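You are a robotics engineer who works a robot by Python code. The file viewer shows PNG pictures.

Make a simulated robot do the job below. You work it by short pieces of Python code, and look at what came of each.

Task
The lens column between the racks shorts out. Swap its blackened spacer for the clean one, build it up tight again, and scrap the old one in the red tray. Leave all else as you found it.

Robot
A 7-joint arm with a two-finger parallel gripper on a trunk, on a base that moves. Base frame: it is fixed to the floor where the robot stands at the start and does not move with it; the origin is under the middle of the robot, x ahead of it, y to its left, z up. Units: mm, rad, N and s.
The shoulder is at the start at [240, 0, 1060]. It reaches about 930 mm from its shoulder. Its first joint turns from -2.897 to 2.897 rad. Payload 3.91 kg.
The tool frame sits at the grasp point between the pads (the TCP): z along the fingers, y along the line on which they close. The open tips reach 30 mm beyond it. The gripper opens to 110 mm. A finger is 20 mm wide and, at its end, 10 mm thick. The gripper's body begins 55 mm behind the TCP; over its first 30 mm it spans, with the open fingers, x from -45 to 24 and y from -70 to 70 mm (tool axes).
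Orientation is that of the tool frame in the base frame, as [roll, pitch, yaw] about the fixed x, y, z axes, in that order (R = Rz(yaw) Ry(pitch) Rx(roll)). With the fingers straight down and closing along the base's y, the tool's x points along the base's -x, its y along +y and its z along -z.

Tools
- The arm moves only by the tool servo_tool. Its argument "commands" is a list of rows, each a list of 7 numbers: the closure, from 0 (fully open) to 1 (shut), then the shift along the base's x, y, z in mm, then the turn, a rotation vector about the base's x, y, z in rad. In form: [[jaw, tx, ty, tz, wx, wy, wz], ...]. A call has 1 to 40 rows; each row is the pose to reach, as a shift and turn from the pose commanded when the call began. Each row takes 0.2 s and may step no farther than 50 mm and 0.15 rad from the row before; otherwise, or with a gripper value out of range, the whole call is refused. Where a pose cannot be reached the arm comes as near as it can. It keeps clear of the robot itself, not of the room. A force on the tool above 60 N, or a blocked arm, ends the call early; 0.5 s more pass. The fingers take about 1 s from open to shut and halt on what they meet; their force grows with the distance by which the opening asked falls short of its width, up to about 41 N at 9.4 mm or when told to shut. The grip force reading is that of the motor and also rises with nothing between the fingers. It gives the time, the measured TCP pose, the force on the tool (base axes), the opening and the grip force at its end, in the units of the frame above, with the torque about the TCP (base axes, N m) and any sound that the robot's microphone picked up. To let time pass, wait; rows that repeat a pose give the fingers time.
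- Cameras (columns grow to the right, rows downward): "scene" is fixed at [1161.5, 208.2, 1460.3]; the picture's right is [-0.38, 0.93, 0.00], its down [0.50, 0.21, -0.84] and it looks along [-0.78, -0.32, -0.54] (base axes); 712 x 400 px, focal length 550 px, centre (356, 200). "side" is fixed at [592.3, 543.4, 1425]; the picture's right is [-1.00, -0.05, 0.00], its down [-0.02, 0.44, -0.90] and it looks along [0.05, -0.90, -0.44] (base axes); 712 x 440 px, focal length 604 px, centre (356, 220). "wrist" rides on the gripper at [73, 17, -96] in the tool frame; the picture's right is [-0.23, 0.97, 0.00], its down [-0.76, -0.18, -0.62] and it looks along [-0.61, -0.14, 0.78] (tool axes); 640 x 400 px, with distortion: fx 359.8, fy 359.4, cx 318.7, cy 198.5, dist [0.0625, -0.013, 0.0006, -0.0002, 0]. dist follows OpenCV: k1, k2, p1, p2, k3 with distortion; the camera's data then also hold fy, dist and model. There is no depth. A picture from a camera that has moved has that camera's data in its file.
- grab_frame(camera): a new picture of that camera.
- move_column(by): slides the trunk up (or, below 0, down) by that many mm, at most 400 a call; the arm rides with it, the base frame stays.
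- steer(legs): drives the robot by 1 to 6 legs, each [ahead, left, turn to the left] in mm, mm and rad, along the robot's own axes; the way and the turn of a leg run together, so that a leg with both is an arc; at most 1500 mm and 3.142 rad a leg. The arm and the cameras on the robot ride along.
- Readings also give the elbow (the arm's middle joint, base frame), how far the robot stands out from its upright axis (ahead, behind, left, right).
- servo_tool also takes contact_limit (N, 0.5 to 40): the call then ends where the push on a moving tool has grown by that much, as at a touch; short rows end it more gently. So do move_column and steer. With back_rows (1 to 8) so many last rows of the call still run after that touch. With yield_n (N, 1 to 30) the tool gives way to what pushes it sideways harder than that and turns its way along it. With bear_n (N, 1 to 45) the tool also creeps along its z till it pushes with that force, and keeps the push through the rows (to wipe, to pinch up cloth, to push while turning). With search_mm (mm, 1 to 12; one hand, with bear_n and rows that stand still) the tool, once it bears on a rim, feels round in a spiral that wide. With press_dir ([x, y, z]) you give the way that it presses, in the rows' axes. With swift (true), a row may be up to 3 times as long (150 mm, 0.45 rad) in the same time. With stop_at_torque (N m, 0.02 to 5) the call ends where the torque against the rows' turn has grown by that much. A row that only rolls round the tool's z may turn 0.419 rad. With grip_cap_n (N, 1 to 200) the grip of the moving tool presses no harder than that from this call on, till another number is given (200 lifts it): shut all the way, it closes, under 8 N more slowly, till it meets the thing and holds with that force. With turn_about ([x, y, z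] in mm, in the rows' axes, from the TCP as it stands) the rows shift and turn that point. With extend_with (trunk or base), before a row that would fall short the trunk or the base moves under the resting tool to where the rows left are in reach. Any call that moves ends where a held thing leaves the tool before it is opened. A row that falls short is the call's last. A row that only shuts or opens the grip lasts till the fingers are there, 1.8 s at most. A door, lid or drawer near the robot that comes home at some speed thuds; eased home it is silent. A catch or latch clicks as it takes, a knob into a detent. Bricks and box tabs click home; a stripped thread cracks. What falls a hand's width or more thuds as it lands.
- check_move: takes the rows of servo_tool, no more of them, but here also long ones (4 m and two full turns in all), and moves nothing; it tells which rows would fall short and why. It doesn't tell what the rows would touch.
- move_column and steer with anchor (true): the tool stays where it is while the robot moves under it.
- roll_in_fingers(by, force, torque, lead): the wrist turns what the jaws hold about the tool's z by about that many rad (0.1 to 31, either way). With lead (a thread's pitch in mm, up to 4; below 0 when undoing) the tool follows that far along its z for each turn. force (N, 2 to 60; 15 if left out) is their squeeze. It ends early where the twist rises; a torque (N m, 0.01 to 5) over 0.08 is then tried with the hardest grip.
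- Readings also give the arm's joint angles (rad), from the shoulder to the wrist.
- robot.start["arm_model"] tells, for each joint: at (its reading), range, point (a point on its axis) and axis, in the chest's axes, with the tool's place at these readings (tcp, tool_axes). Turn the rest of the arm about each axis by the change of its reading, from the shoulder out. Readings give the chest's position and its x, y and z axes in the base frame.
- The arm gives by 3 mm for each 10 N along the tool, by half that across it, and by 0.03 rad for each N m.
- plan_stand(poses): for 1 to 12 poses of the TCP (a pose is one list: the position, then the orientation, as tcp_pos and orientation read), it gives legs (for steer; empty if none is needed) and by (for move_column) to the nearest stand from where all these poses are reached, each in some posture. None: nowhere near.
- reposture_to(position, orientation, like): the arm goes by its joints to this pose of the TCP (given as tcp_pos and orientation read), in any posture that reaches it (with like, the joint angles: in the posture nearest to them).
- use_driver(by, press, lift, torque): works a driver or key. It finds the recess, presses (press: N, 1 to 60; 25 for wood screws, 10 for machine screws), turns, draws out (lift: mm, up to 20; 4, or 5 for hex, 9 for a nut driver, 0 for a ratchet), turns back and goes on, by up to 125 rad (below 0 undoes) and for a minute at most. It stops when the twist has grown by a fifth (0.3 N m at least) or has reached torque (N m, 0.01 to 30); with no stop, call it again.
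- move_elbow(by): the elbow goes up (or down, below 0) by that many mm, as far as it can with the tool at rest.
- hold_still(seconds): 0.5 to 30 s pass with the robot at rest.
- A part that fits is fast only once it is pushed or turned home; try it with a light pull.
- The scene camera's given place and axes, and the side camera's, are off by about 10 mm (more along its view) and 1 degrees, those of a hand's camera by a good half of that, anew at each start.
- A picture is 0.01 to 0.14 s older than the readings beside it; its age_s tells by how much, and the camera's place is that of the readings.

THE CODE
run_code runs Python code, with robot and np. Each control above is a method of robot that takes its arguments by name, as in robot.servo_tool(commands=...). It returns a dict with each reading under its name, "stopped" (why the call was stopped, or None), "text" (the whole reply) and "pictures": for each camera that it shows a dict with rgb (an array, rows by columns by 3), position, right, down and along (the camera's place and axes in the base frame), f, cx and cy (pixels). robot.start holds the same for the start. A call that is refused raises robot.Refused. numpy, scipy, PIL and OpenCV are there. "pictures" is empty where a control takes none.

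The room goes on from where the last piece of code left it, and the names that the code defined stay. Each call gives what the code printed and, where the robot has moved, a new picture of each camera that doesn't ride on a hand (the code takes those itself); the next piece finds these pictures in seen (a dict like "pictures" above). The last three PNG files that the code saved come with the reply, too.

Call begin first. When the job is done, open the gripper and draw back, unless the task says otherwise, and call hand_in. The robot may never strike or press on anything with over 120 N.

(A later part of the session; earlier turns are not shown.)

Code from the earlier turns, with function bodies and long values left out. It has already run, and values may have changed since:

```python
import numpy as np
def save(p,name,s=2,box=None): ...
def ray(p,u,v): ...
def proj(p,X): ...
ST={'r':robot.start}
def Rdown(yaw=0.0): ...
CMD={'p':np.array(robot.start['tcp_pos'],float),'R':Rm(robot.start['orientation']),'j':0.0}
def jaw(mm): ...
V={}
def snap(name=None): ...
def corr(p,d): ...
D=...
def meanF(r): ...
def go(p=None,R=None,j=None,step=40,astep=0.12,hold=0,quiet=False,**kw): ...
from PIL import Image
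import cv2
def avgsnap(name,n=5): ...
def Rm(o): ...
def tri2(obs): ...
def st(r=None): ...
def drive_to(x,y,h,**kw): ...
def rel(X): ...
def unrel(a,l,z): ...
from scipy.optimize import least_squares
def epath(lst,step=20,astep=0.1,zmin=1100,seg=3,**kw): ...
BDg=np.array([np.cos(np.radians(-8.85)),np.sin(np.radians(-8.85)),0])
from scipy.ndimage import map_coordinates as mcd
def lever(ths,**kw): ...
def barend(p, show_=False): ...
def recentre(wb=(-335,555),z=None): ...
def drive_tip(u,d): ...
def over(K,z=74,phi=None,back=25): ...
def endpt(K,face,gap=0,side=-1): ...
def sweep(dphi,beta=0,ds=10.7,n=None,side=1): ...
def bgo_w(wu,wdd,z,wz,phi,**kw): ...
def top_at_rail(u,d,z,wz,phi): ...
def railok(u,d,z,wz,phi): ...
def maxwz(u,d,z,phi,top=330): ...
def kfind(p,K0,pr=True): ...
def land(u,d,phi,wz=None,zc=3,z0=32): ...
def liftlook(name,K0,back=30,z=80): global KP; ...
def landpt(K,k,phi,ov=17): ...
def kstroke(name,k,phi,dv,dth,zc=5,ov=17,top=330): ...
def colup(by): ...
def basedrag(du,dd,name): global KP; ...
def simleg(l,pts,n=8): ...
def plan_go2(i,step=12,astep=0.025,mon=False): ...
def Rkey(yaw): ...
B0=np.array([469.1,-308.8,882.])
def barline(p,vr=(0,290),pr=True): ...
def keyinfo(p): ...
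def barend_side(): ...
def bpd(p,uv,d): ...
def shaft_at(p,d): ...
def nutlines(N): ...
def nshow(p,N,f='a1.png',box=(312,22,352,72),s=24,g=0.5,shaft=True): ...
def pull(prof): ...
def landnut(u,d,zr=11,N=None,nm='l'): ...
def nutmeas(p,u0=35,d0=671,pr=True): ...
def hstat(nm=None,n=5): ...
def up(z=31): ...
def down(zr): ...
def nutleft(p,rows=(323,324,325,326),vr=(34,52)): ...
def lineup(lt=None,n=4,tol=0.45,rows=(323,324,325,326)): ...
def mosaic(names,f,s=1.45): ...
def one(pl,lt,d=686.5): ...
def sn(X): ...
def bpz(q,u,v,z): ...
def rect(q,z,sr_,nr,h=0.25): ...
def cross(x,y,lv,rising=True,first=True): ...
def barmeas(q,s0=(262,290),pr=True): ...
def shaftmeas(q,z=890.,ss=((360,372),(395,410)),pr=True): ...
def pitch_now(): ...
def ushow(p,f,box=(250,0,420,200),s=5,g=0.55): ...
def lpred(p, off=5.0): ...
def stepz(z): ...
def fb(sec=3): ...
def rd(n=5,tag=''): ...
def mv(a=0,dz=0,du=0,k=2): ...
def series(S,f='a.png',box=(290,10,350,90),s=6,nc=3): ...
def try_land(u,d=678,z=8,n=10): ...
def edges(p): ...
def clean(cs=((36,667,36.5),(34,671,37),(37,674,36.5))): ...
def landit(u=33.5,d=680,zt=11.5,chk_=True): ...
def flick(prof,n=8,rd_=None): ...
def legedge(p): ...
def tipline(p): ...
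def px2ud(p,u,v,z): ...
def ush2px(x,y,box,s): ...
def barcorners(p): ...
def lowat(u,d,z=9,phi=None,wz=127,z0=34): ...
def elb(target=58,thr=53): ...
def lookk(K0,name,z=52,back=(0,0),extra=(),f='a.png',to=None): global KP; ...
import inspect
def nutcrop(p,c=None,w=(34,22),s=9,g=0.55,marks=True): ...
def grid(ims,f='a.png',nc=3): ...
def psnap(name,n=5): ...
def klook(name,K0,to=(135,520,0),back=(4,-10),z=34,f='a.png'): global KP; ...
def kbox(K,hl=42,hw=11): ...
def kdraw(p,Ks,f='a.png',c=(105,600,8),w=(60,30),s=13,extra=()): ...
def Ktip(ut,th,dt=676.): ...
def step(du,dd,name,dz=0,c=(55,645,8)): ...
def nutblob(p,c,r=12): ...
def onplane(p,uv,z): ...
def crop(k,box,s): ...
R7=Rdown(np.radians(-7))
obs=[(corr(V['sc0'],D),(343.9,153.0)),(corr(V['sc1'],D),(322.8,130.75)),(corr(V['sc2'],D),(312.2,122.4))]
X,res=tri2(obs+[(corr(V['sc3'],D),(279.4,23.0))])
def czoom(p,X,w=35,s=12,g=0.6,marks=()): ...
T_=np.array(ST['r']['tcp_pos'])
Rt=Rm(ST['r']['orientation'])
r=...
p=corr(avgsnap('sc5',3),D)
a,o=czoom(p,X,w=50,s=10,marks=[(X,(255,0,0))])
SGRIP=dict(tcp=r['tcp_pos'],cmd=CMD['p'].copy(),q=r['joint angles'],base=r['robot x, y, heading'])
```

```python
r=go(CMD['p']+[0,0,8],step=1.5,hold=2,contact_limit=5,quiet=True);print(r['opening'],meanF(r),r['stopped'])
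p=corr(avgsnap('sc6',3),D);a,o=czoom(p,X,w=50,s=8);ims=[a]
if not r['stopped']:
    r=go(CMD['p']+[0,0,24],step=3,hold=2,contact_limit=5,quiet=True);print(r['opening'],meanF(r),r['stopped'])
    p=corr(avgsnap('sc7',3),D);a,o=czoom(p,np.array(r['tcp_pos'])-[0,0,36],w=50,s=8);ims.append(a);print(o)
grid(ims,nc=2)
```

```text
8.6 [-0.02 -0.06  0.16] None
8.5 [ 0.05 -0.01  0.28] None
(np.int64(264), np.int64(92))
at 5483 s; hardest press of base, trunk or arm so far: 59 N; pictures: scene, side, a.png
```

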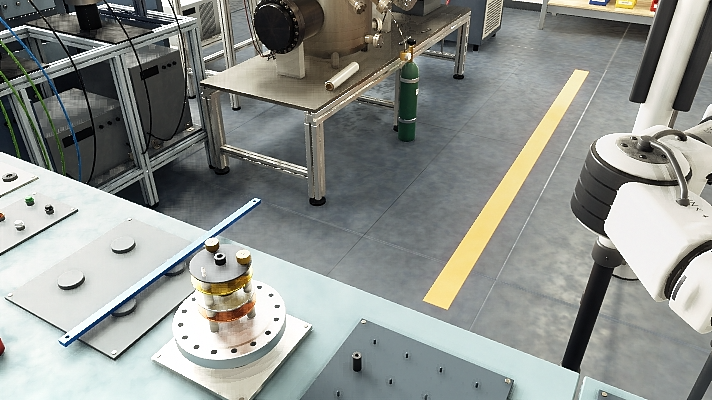

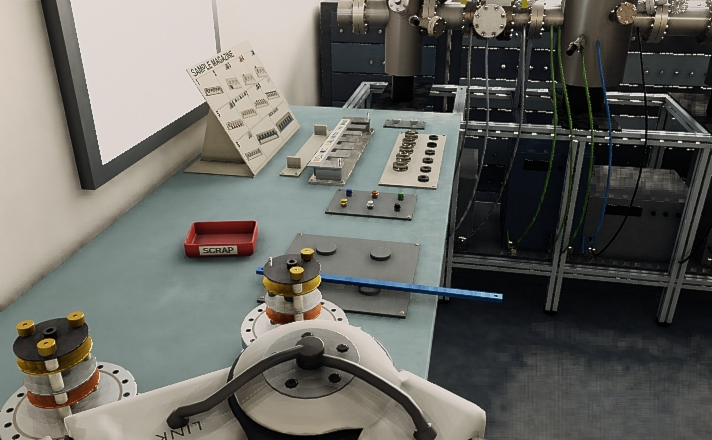

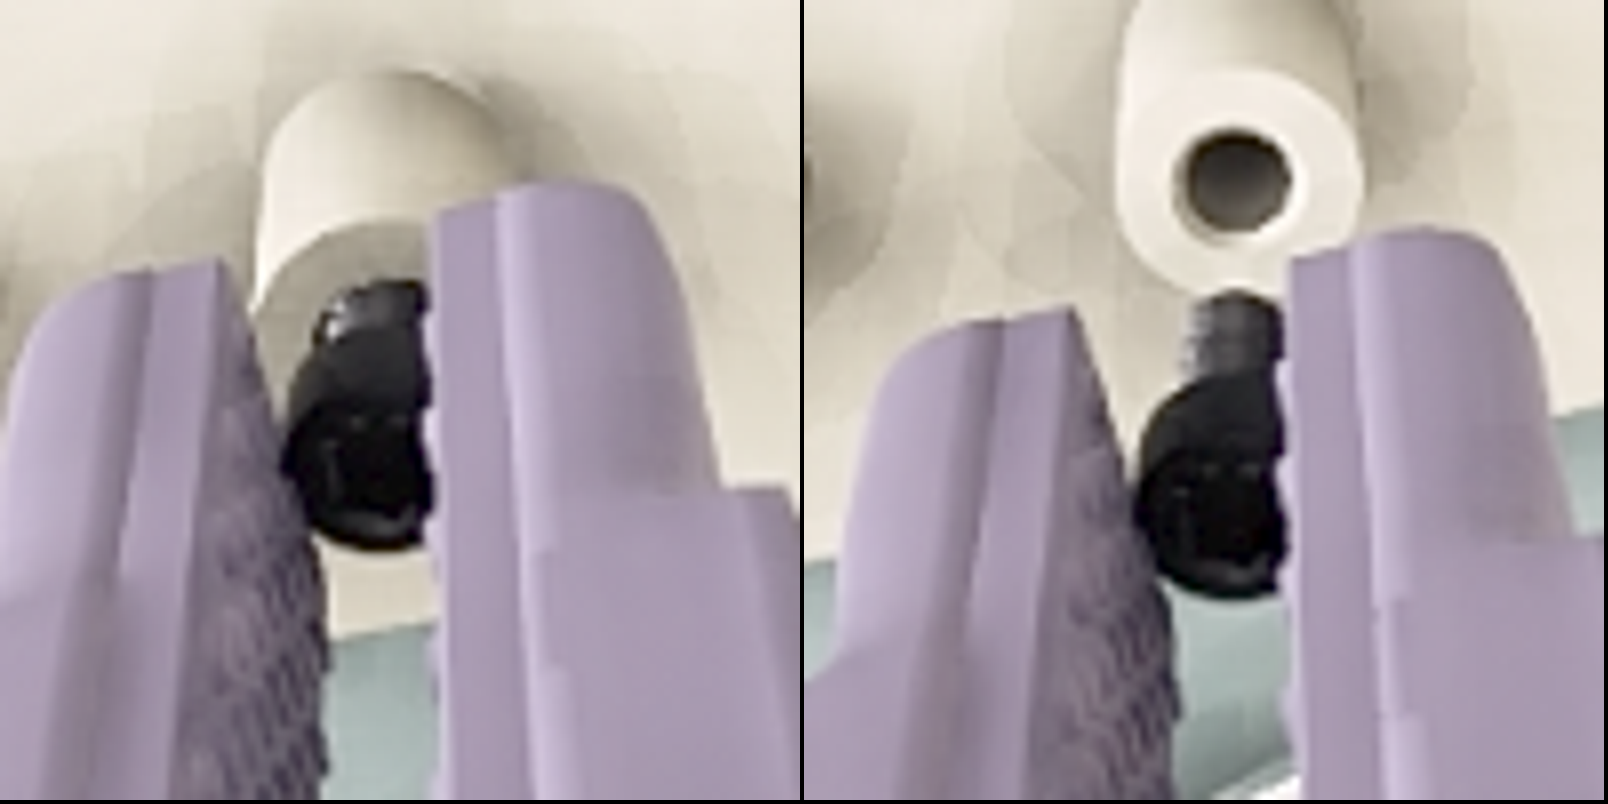

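```python
p=corr(V['sc7'],D);T_=p['tcp'];Rt=Rm(p['ori'])
def tproj(p,x): return proj(p,p['tcp']+Rm(p['ori']).apply(x))
def circ_px(p,c,r,n=72):
    a=np.linspace(0,2*np.pi,n);return np.array([tproj(p,np.array(c)+[r*np.cos(t),r*np.sin(t),0]) for t in a])
def topx(x,y): return np.array([264+(x-804)/8-.5,92+y/8-.5])
print(Rt.inv().apply(p['position']-T_))
def res(x):
    x0,y0,zt,Ls=x;A=circ_px(p,(x0,y0,zt),5);B=circ_px(p,(x0,y0,zt+6),5);C=circ_px(p,(x0,y0,zt+6+Ls-0.5),2.9)
    return [A[:,1].max()-topx(0,598)[1],A[:,0].min()-topx(1134,0)[0],B[:,1].min()-topx(0,370)[1],C[:,1].min()-topx(0,290)[1],C[:,0].min()-topx(1183,0)[0],(zt-25.5)*0.5]
o=least_squares(res,[0,0,25,16]);print(o.x.round(2),o.fun.round(2));SCR=o.x.copy()
a,o_=czoom(p,T_+Rt.apply([SCR[0],SCR[1],36]),w=35,s=14)
for c,r_ in [((SCR[0],SCR[1],SCR[2]),5),((SCR[0],SCR[1],SCR[2]+6),5),((SCR[0],SCR[1],SCR[2]+6+SCR[3]),3)]:
    cv2.polylines(a,[((circ_px(p,c,r_)-o_+.5)*14).astype(np.int32)],False,(0,255,0),1)
Image.fromarray(a).save('a.png')
```

```text
[ 71.71532463  18.71200673 -95.02312323]
[-1.17  1.01 25.96 12.58] [ 0.51  0.02 -0.47 -0.   -0.02  0.23]
at 5483 s; hardest press of base, trunk or arm so far: 59 N; pictures: a.png
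```

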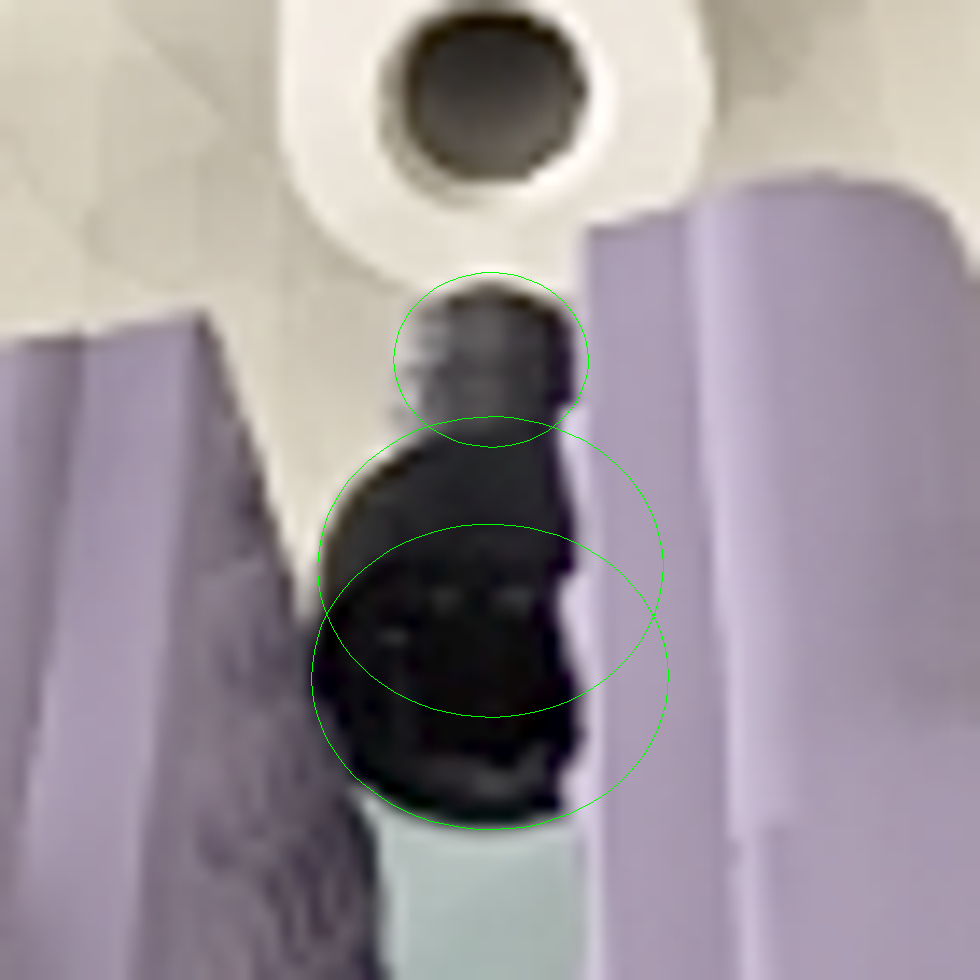

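```python
SGRIP['R']=R7
epath([(CMD['p']+[0,0,70],R7),((800,518,1150),R7),(unrel(650,0,1180),R7)],step=15)
print(ST['r']['opening'])
drive_to(0,-140,0,contact_limit=15);st();print(ST['r']['opening'])
HOLE=B0+344.5*BDg;print(HOLE,rel(HOLE))
R0_=Rdown(np.radians(-8.85))
epath([((760,-330,1150),R0_),((HOLE[0],HOLE[1],1000),R0_),((HOLE[0],HOLE[1],950),R0_)],step=15)
p=avgsnap('sh0',3);save(p,'a.png',2)
```

```text
tcp [918.9, 513.9, 1016.8] q [ 0.6   1.7  -1.56  1.46 -1.43  1.6  -2.27] elbow [ 633.  292. 1207.] wrist [ 919.  512. 1221.] chest z 1158.7  
tcp [800.6, 517.0, 1149.8] q [ 0.81  1.88 -1.3   1.8  -1.2   1.74 -2.06] elbow [ 571.  247. 1278.] wrist [ 801.  516. 1353.] chest z 1158.7  
tcp [748.4, 450.9, 1179.7] q [ 1.03  1.88 -1.17  1.92 -1.13  1.82 -2.13] elbow [ 508.  201. 1280.] wrist [ 749.  450. 1383.] chest z 1158.7  
8.5
base [-4.8, -146.7, -0.001] tcp [652.1, -148.6, 1179.1] elbow [439.1, -423.8, 1282.4] stop None
  tip [ 728. -151.  775.] 8.5
tcp [652.1, -148.6, 1179.1] q [ 1.03  1.88 -1.17  1.92 -1.13  1.82 -2.13] elbow [ 440. -423. 1281.] wrist [ 652. -149. 1384.] chest z 1159.6  
8.5
[ 809.4985552  -361.80069452  882.        ] [ 814.51324871 -214.28628855  882.        ]
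tcp [759.1, -330.3, 1149.8] q [ 1.09  1.83 -1.35  1.45 -1.32  1.81 -2.57] elbow [ 428. -439. 1260.] wrist [ 760. -331. 1355.] chest z 1159.4  
tcp [809.8, -361.6, 1000.0] q [ 1.02  1.64 -1.54  1.32 -1.51  1.62 -2.69] elbow [ 456. -436. 1185.] wrist [ 810. -362. 1205.] chest z 1159.5  
tcp [810.7, -360.1, 949.5] q [ 1.02  1.58 -1.59  1.33 -1.56  1.55 -2.68] elbow [ 456. -438. 1160.] wrist [ 809. -362. 1154.] chest z 1159.4
at 5517 s; hardest press of base, trunk or arm so far: 59 N; pictures: scene, side, a.png
```

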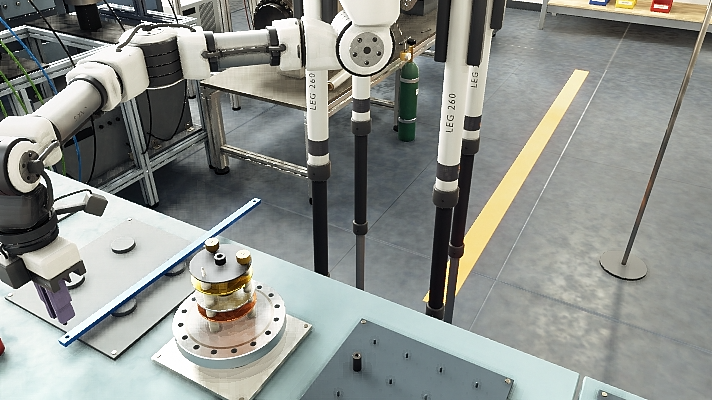

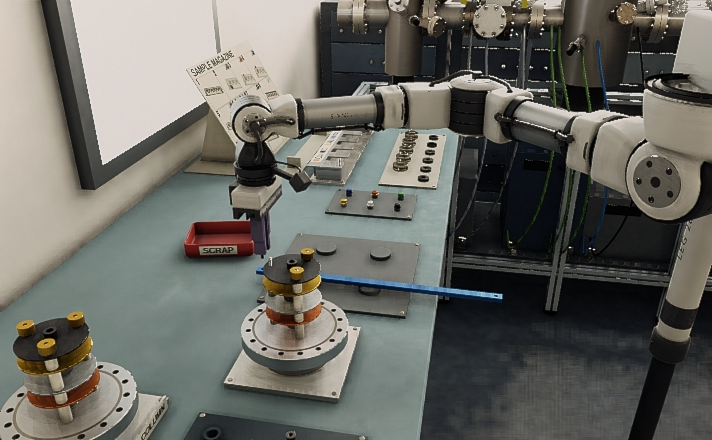

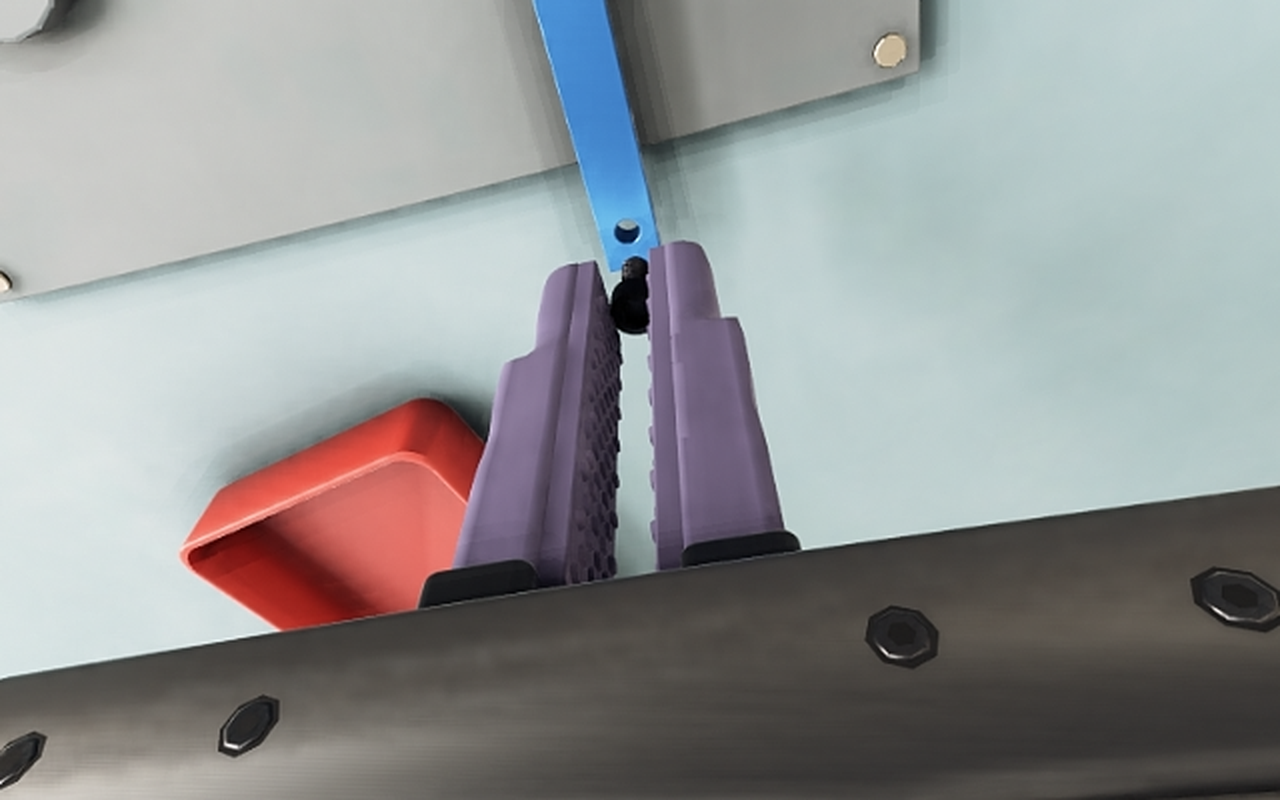

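```python
def holefit(p,guess,z=882.,r=3.2,near=False):
    """circle on the plane z: fit the hole's rim against the blue top; returns its world centre"""
    I=p['rgb'].astype(float);Bc=I[...,2]-I[...,0];c=np.array(guess[:2],float)
    for it in range(3):
        pts=[]
        for a in np.arange(0,2*np.pi,np.pi/16):
            e=np.array([np.cos(a),np.sin(a)])
            if near and e@BDg[:2]>0.1: continue
            rs=np.arange(1.8,5.0,0.05);uv=np.array([proj(p,np.r_[c+e*t,z]) for t in rs]);v=mcd(Bc,uv.T[::-1],order=1);gq=np.gradient(v);i=np.argmax(np.convolve(gq,np.ones(7),'same'));pts.append(c+e*rs[i])
        pts=np.array(pts);o=least_squares(lambda x:np.r_[np.linalg.norm(pts-x[:2],axis=1)-x[2],(x[2]-r)*(3 if near else 0.1)],[*c,r],loss='soft_l1',f_scale=0.15);c=o.x[:2]
    return np.r_[c,z],o.x[2],np.abs(o.fun).mean()
def tipworld(p): return p['tcp']+Rm(p['ori']).apply([SCR[0],SCR[1],SCR[2]+6+SCR[3]])
p=corr(V['sh0'],D);o,d=ray(p,313.5,115.3);G=o+d*(882-o[2])/d[2];Hc,rr,e=holefit(p,G);print(Hc.round(2),rr,e,tipworld(p).round(2))
def servo_hole(h,n=3,near=False,tol=0.25):
    global Hc
    for i in range(n+1):
        p=corr(avgsnap('sh',3),D);H_,rr,e=holefit(p,Hc,near=near);Hc=H_;t=tipworld(p);err=H_+[0,0,h]-t;print('  hole',H_.round(2),'r %.2f res %.2f'%(rr,e),'err',err.round(2))
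        if i==n or (np.abs(err[:2]).max()<tol and abs(err[2])<0.7): break
        go(CMD['p']+err*(1 if np.abs(err).max()>1.5 else 0.7),step=3,hold=3,quiet=True)
    return p
p=servo_hole(8)
a,o_=czoom(p,Hc,w=30,s=14,g=0.8,marks=[(Hc,(255,0,0)),(tipworld(p),(0,255,0))]);Image.fromarray(a).save('a.png')
```

```text
[ 813.13 -364.37  882.  ] 3.0133584367510418 0.13982164370678013 [ 812.02 -359.16  904.96]
  hole [ 813.13 -364.38  882.  ] r 3.05 res 0.16 err [  1.1   -5.22 -14.96]
  hole [ 812.78 -363.97  882.  ] r 2.98 res 0.35 err [-0.85  2.4  -0.76]
  hole [ 814.5  -364.57  882.  ] r 3.91 res 0.45 err [ 2.68 -0.11 -0.66]
  hole [ 814.44 -364.57  882.  ] r 4.25 res 0.46 err [ 0.11 -0.1   1.84]
at 5520 s; hardest press of base, trunk or arm so far: 59 N; pictures: scene, side, a.png
```

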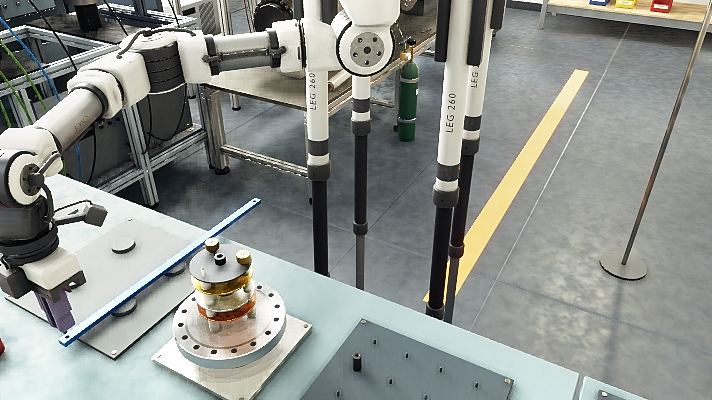

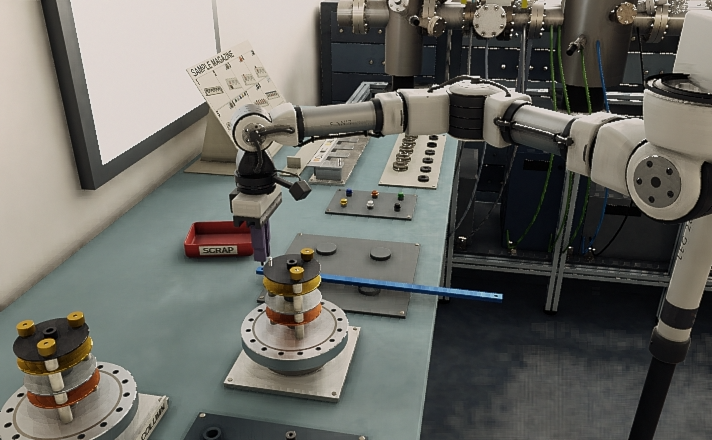

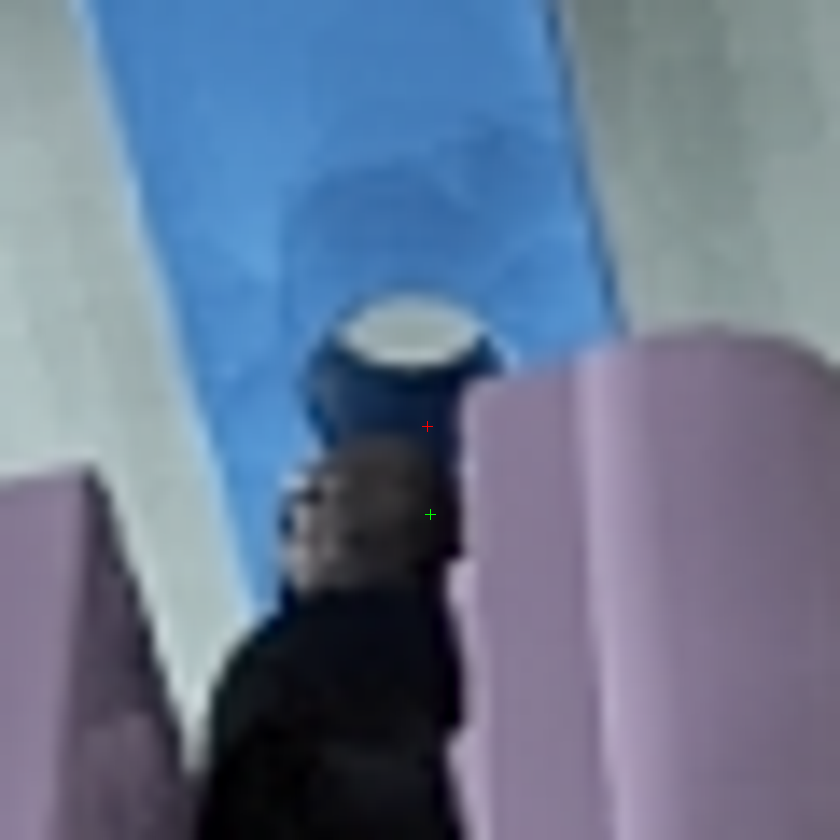

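```python
def camM(p): return np.stack([p['right'],p['down'],p['along']],1)
p7=corr(V['sc7'],D);PCs=camM(p7).T@(tipworld(p7)-p7['position']);print(PCs,proj(p7,tipworld(p7)))
def stip(p): return p['position']+camM(p)@PCs
def hfit2(p,guess,z=882.):
    I=p['rgb'].astype(float);Gc=I[...,2]-0.8*I[...,0];c=np.array(guess[:2],float);tp=proj(p,stip(p))
    # bar edges give the lateral centre and the scale
    b=BDg[:2];n_=np.array([-b[1],b[0]]);E_=[]
    for s_ in np.arange(-30,-6,1.5):
        ns=np.arange(-12,12,0.05);uv=np.array([proj(p,np.r_[c+b*s_+n_*t,z]) for t in ns]);v=mcd(Gc,uv.T[::-1],order=1);mid=np.median(v[np.abs(ns)<3]);lv=(mid+np.median(v[np.abs(ns)>10.5]))/2;k=np.nonzero(v>lv)[0];E_.append((s_,ns[k.min()],ns[k.max()]))
    E_=np.array(E_);fr=np.polyfit(E_[:,0],E_[:,1],1);fl=np.polyfit(E_[:,0],E_[:,2],1);nc=(fr[1]+fl[1])/2;w=np.mean(E_[:,2]-E_[:,1])
    c=c+n_*nc;ed=[]
    for t in (-1,-0.5,0,0.5,1):
        ss=np.arange(-7,0,0.05);uv=np.array([proj(p,np.r_[c+b*s_+n_*t,z]) for s_ in ss]);v=mcd(Gc,uv.T[::-1],order=1);i=np.argmin(np.convolve(np.gradient(v),np.ones(9),'same'));ed.append(ss[i]+np.sqrt(3.2**2-t*t))
    return np.r_[c+b*np.median(ed),z],w,np.std(ed)
ims=[]
for k in ['sh0','sh']:
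    p=corr(V[k],D);H_,w,sd=hfit2(p,[813,-364.4]);print(k,H_.round(2),'width %.2f sd %.2f'%(w,sd),'err',(H_-stip(p)).round(2))
    a,o_=czoom(p,H_,w=28,s=14,g=0.8,marks=[(H_,(255,0,0)),(stip(p),(0,255,0))])
    for C_,r_,col in [(H_,3.2,(255,0,0)),(stip(p),3,(0,255,0))]: cv2.polylines(a,[((np.array([proj(p,C_+[r_*np.cos(t),r_*np.sin(t),0]) for t in np.linspace(0,6.3,60)])-o_+.5)*14).astype(np.int32)],False,col,1)
    ims.append(a)
grid(ims,nc=2)
```

```text
[ -0.48377133 -28.24107646 155.90697152] [317.57916396 133.28659509]
sh0 [ 813.29 -364.49  882.  ] width 13.90 sd 0.16 err [  1.7   -2.94 -22.9 ]
sh [ 812.9  -364.68  882.  ] width 13.99 sd 0.23 err [-0.01  0.93 -7.81]
at 5520 s; hardest press of base, trunk or arm so far: 59 N; pictures: a.png
```

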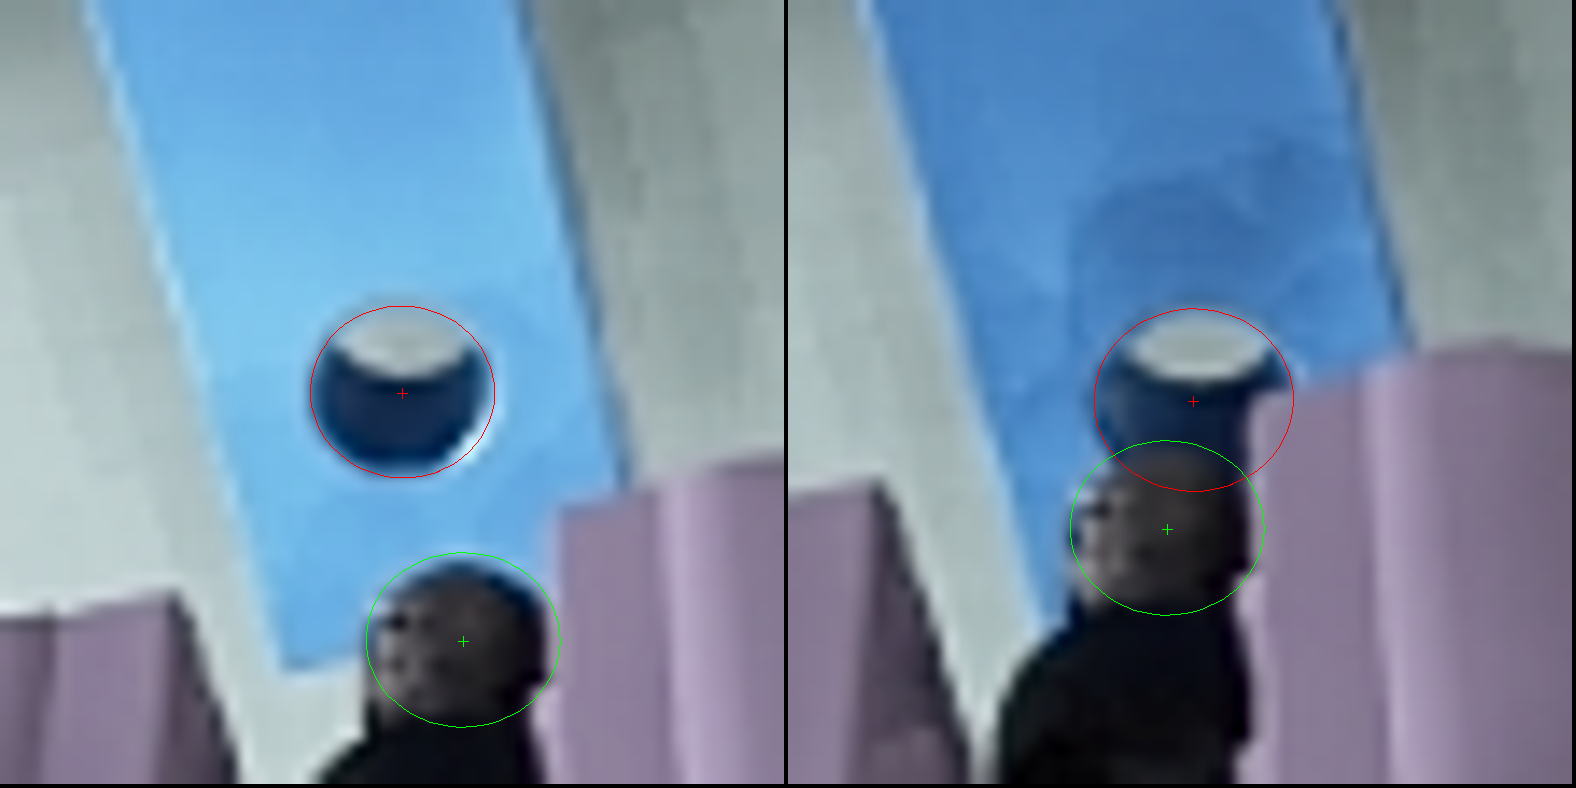

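```python
Hc=np.array([812.9,-364.6,882.])
def hmeas():
    global Hc
    p=corr(avgsnap('sh',2),D);H_,w,sd=hfit2(p,Hc);return p,H_,H_-stip(p),w,sd
def hshow(p,H_,w=28,s=14):
    a,o_=czoom(p,H_,w=w,s=s,g=0.8,marks=[(H_,(255,0,0)),(stip(p),(0,255,0))])
    for C_,r_,col in [(H_,3.2,(255,0,0)),(stip(p),3,(0,255,0))]: cv2.polylines(a,[((np.array([proj(p,C_+[r_*np.cos(t),r_*np.sin(t),0]) for t in np.linspace(0,6.3,60)])-o_+.5)*s).astype(np.int32)],False,col,1)
    return a
p,H_,e,w,sd=hmeas()
for i in range(7):
    dz=max(-2.5,e[2]+2.5)
    r=go(CMD['p']+[0.6*e[0],0.6*e[1],dz],step=1,hold=4,contact_limit=2,quiet=True);p,H_,e,w,sd=hmeas();print(e.round(2),'w %.2f sd %.2f'%(w,sd),meanF(r))
    if r['stopped'] or meanF(r)[2]>0.8 or (np.abs(e[:2]).max()<0.25 and e[2]>-3.3): break
Image.fromarray(hshow(p,H_)).save('a.png')
```

```text
[-1.04  0.59 -3.23] w 13.74 sd 0.09 [ 0.34 -0.31 -0.11]
[ 1.32 -0.64 -2.  ] w 13.74 sd 0.81 [-0.25  0.3  -0.28]
[-0.4   0.34 -4.2 ] w 13.88 sd 1.10 [-0.19  0.06 -0.13]
[-1.12  0.35 -2.42] w 13.81 sd 0.11 [-0.24  0.21 -0.21]
[-1.04  0.35 -2.52] w 13.83 sd 0.11 [ 0.01 -0.07  0.01]
[ 1.92 -0.5  -3.02] w 13.87 sd 0.09 [-0.09 -0.08 -0.12]
[ 0.73  0.07 -1.32] w 13.81 sd 1.05 [-0.06 -0.25 -0.2 ]
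at 5530 s; hardest press of base, trunk or arm so far: 59 N; pictures: scene, side, a.png
```

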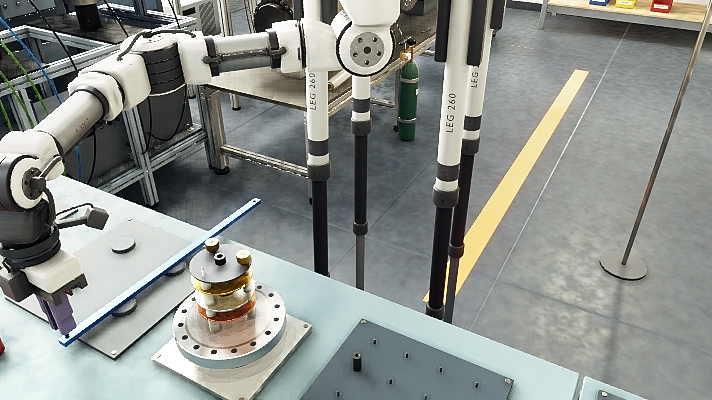

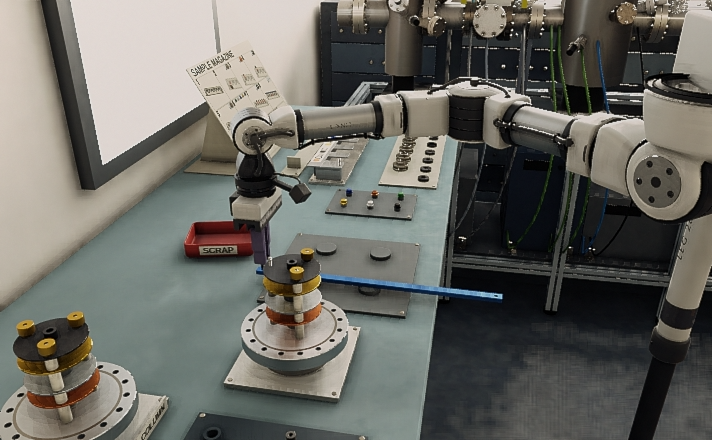

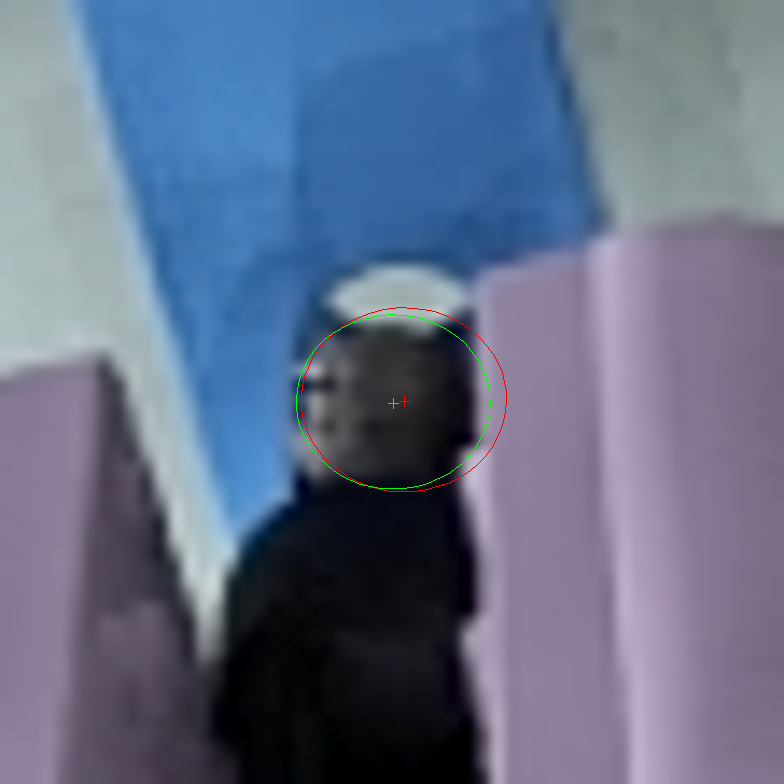

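```python
src=inspect.getsource(hfit2).replace("i=np.argmin(np.convolve(np.gradient(v),np.ones(9),'same'))","i=np.nonzero(v<0.5*np.median(v[:30])+0.5*30)[0];i=i[0] if len(i) else len(v)-1")
exec(src)
p=corr(V['sh'],D);H_,w,sd=hfit2(p,Hc);e=H_-stip(p);print(H_.round(2),e.round(2),sd)
I=p['rgb'].astype(float);print([int((I[...,2]-0.8*I[...,0])[tuple(proj(p,H_+BDg*s_).round().astype(int)[::-1])]) for s_ in np.arange(-7,1,0.5)])
for i in range(8):
    r=go(CMD['p']+[0.5*e[0],0.5*e[1],-0.7 if np.abs(e[:2]).max()<0.6 else 0],step=0.7,hold=5,contact_limit=2,quiet=True);p,H_,e,w,sd=hmeas();F=meanF(r);print(e.round(2),'w %.2f sd %.2f'%(w,sd),F,H_.round(1))
    if r['stopped'] or F[2]>0.7 or e[2]>1.5: break
Image.fromarray(hshow(p,H_)).save('a.png')
```

```text
[ 813.08 -365.1   882.  ] [-0.6   0.28 -1.32] 0.05700433407167697
[117, 117, 117, 115, 115, 114, 111, 88, 72, 56, 46, 45, 16, 10, 6, 6]
[-0.51  0.27 -1.32] w 13.81 sd 0.07 [-0.23 -0.15 -0.11] [ 813.2 -365.1  882. ]
[-0.48 -0.59 -0.08] w 13.73 sd 0.06 [ 0.17  0.03 -0.1 ] [ 813.5 -364.   882. ]
[ 0.29 -0.35 -0.05] w 13.85 sd 0.08 [ 0.14 -0.41  0.26] [ 812.3 -364.3  882. ]
[ 0.29 -0.37 -0.05] w 13.86 sd 0.08 [ 0.07  0.15 -0.13] [ 812.2 -364.3  882. ]
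STOP: stopped in row 2: the force on the tool changed by as much as was aske F [-0.8, 0.5, -0.1] None open 8.4
[0.01 0.12 0.66] w 13.83 sd 0.03 [-0.8  0.5 -0.1] [ 811.8 -365.3  882. ]
at 5537 s; hardest press of base, trunk or arm so far: 59 N; pictures: scene, side, a.png
```

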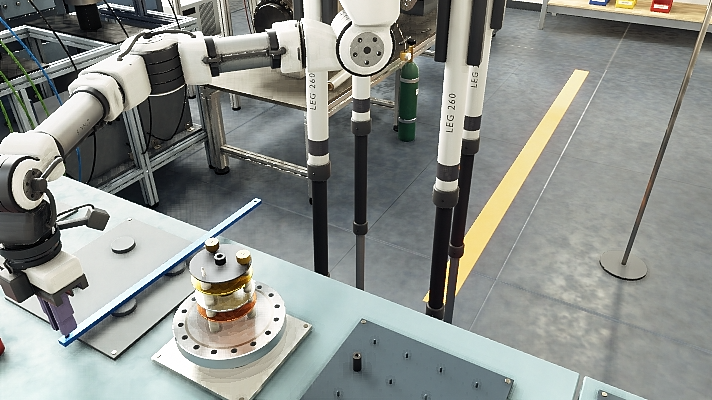

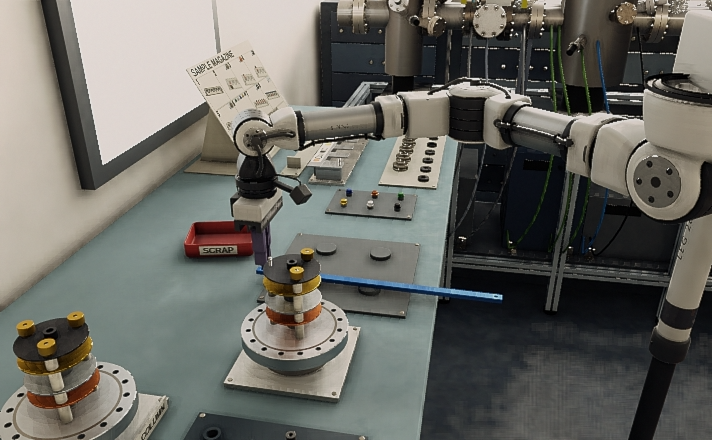

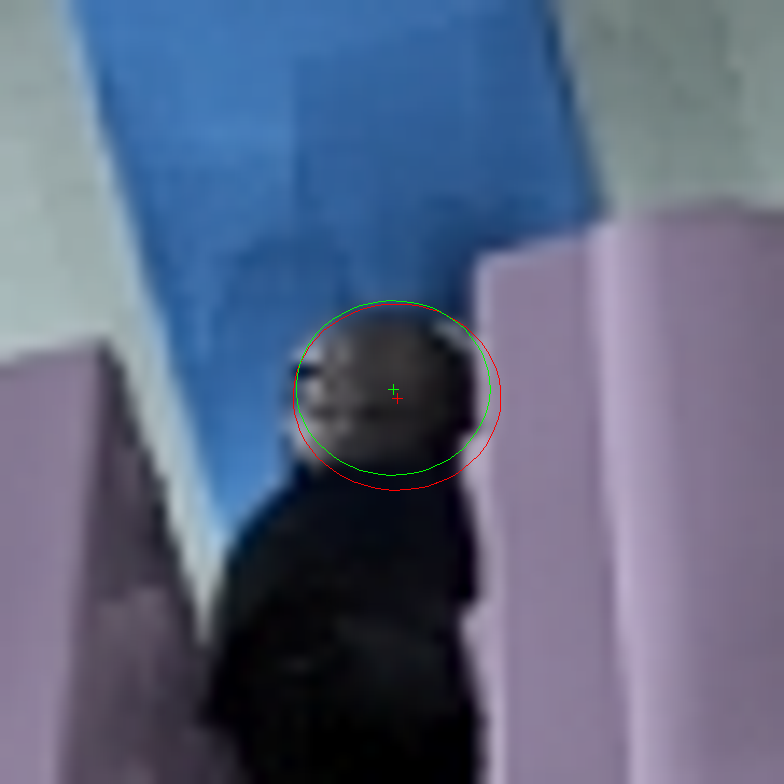

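```python
print(meanF(robot.hold_still(seconds=1.0)),ST['r']['tcp_pos'],CMD['p'])
for i in range(10):
    r=go(CMD['p']+[0,0,-0.7],step=0.7,hold=6,quiet=True);F=meanF(r);p=corr(snap('sh'),D);print(F,r['tcp_pos'],stip(p).round(1),r['opening'])
    if r['stopped'] or F[2]>1.2: break
Image.fromarray(hshow(p,Hc)).save('a.png')
```

```text
[0.02 0.08 0.  ] [811.2, -363.7, 927.8] [ 811.2 -363.7  927.8]
[-0.04 -0.15  2.27] [811.7, -363.0, 926.5] [ 812.4 -364.1  880.6] 8.5
at 5540 s; hardest press of base, trunk or arm so far: 59 N; pictures: scene, side, a.png
```

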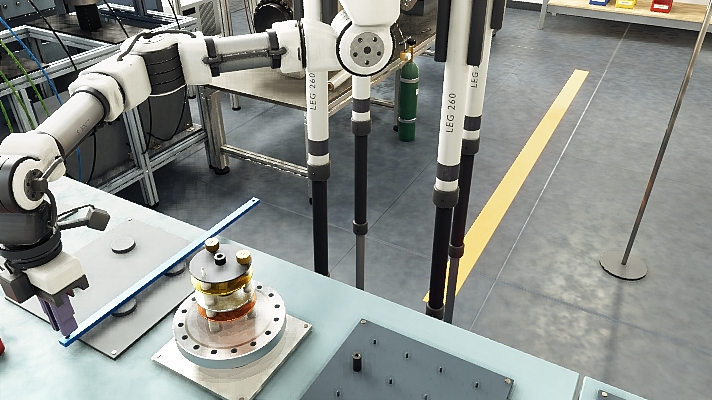

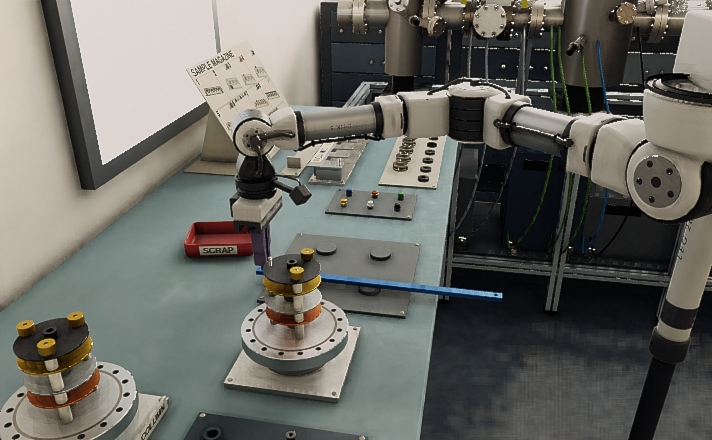

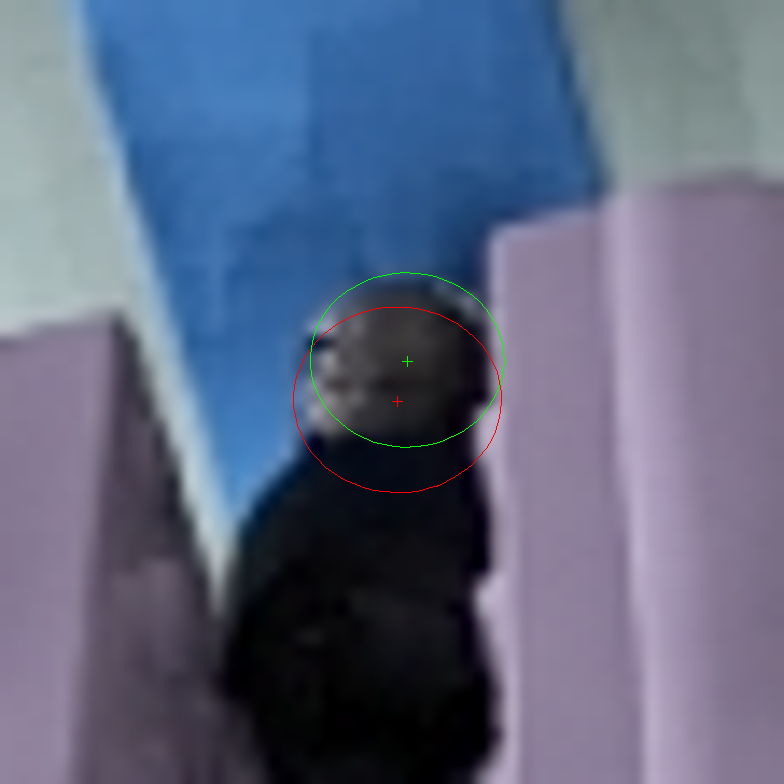

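```python
P0_=CMD['p'].copy()
for dx,dy in [(0,0.5),(-0.4,0.7),(0.4,0.7),(0.7,0.1),(0.3,-0.4),(-0.5,-0.3),(-0.8,0.3)]:
    r=go(P0_+[dx,dy,0],step=0.3,hold=6,quiet=True);F=meanF(r);p=corr(snap('sh'),D);print(dx,dy,F,r['tcp_pos'],stip(p).round(1))
    if F[2]<0.8: break
Image.fromarray(hshow(p,Hc)).save('a.png')
```

```text
0 0.5 [-0.46 -0.1   2.45] [811.2, -363.0, 926.4] [ 811.9 -364.   880.5]
-0.4 0.7 [0.28 0.11 2.32] [811.2, -362.9, 926.3] [ 812.3 -363.6  882.8]
0.4 0.7 [-0.45  0.34  2.36] [812.0, -364.2, 925.1] [ 813.9 -365.3  881.2]
0.7 0.1 [ 0.23  0.27 -0.28] [812.9, -364.4, 928.0] [ 813.9 -365.2  879.3]
at 5547 s; hardest press of base, trunk or arm so far: 59 N; pictures: scene, side, a.png
```

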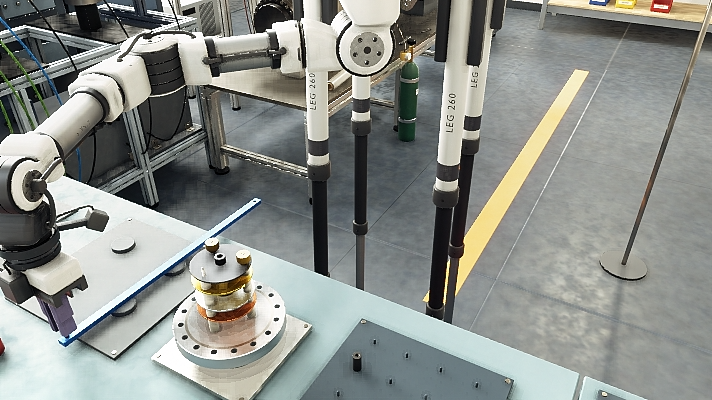

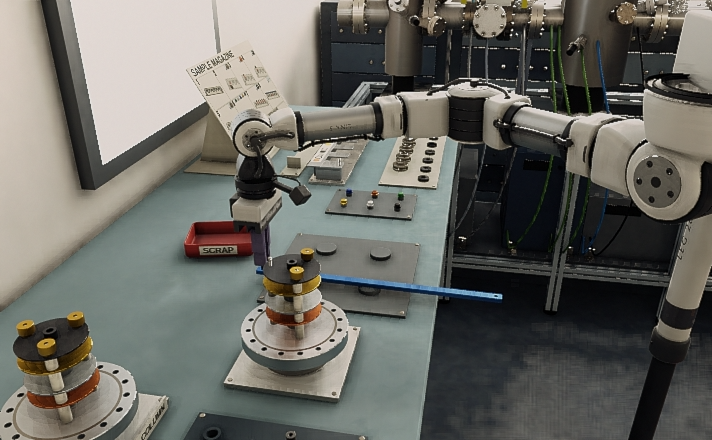

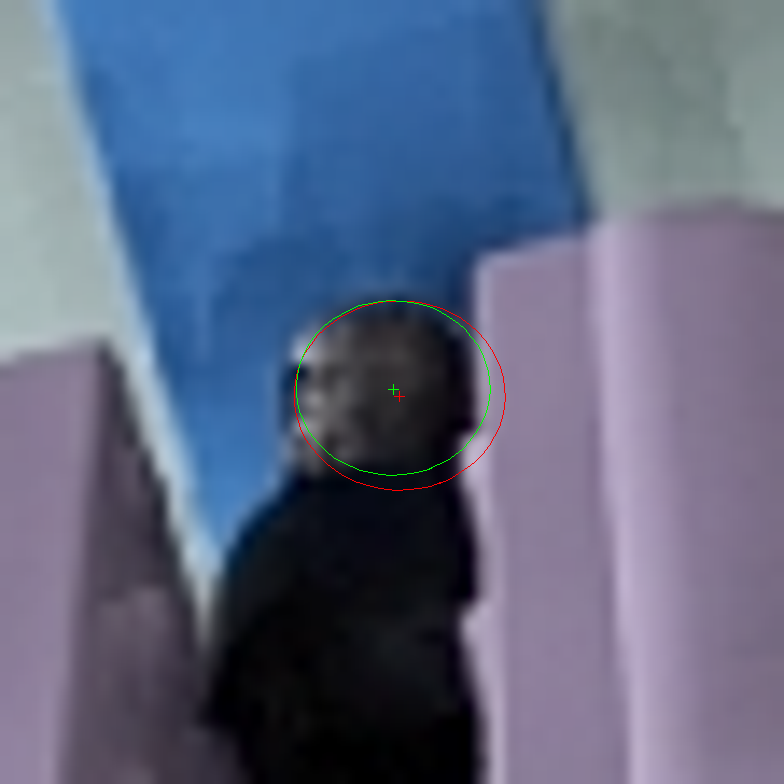

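```python
for i in range(12):
    r=go(CMD['p']+[0,0,-1.0],step=0.5,hold=5,quiet=True);F=meanF(r);p=corr(snap('sh'),D);print(F,r['tcp_pos'],stip(p).round(1),r['opening'])
    if r['stopped'] or F[2]>1.5: break
Image.fromarray(hshow(p,Hc)).save('a.png')
```

```text
[ 0.04 -0.34  0.13] [812.6, -364.2, 925.0] [ 813.  -365.1  878.7] 8.4
[-0.17 -0.36  0.06] [813.2, -363.2, 923.3] [ 813.9 -365.1  878.2] 8.4
[0.3  0.02 0.03] [811.7, -362.1, 922.4] [ 812.7 -363.8  876.9] 8.4
[ 0.1  -0.04 -0.53] [812.2, -363.4, 919.9] [ 813.7 -363.7  876.5] 8.4
[-0.08  0.01 -0.19] [812.5, -364.0, 919.8] [ 813.7 -365.7  874.9] 8.4
[ 0.02  0.04 -0.07] [812.2, -365.4, 919.3] [ 813.6 -365.2  875.2] 8.4
[ 0.03  0.23 -0.26] [812.7, -363.7, 918.0] [ 813.6 -364.4  872.7] 8.4
[ 0.17 -0.06 -0.22] [812.7, -363.7, 918.0] [ 813.6 -364.4  872.7] 8.4
[ 0.37 -0.24 -0.13] [811.9, -364.0, 916.3] [ 813.6 -366.1  871.3] 8.4
[-0.21 -0.13 -0.05] [812.6, -364.7, 914.5] [ 813.5 -364.9  869.4] 8.4
[ 0.14 -0.5  -0.07] [812.5, -364.0, 914.6] [ 813.8 -366.   869.8] 8.4
[ 0.13  0.25 -0.05] [812.7, -365.5, 913.5] [ 813.3 -364.6  868.5] 8.4
at 5565 s; hardest press of base, trunk or arm so far: 59 N; pictures: scene, side, a.png
```

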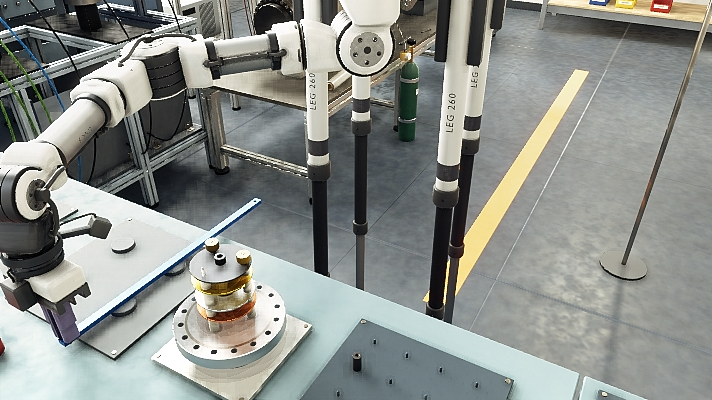

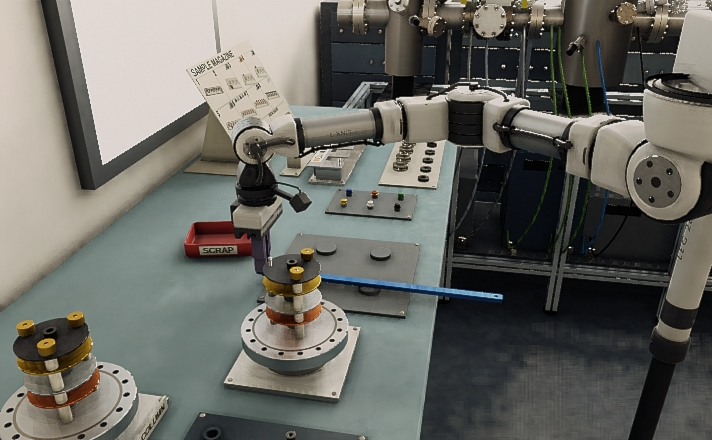

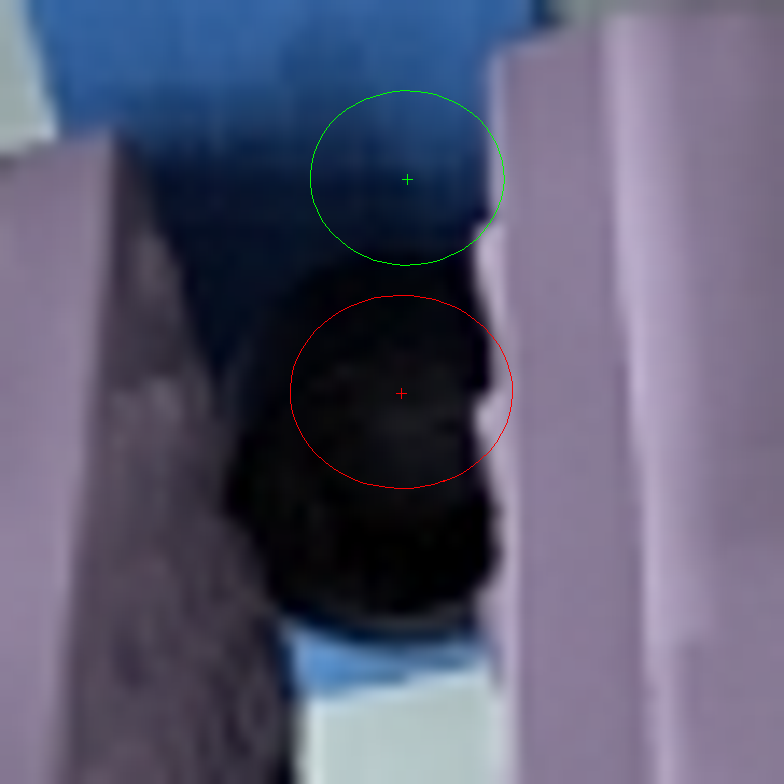

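```python
SPUT=dict(tcp=ST['r']['tcp_pos'],cmd=CMD['p'].copy(),base=ST['r']['robot x, y, heading'],R=R0_)
go(j=jaw(24),hold=5,quiet=True,grip_cap_n=200);go(CMD['p']+[0,0,30],step=5,hold=2,quiet=True)
p=corr(avgsnap('sh1',3),D);a,o=czoom(p,Hc,w=45,s=9,g=0.8)
epath([(CMD['p']+[-40,0,70],R0_)],step=15);p=snap('sh2');save(p,'a1.png',2)
b=seen['scene']['rgb'];b=robot.grab_frame(camera='scene')['pictures']['scene']['rgb'][315:365,45:95];grid([a,np.array(Image.fromarray(b).resize((800,800),Image.BICUBIC))],nc=2)
```

```text
tcp [771.7, -364.6, 1013.7] q [ 1.13  1.66 -1.52  1.49 -1.48  1.62 -2.63] elbow [ 423. -458. 1195.] wrist [ 771. -364. 1217.] chest z 1159.4
at 5571 s; hardest press of base, trunk or arm so far: 59 N; pictures: scene, side, a1.png, a.png
```

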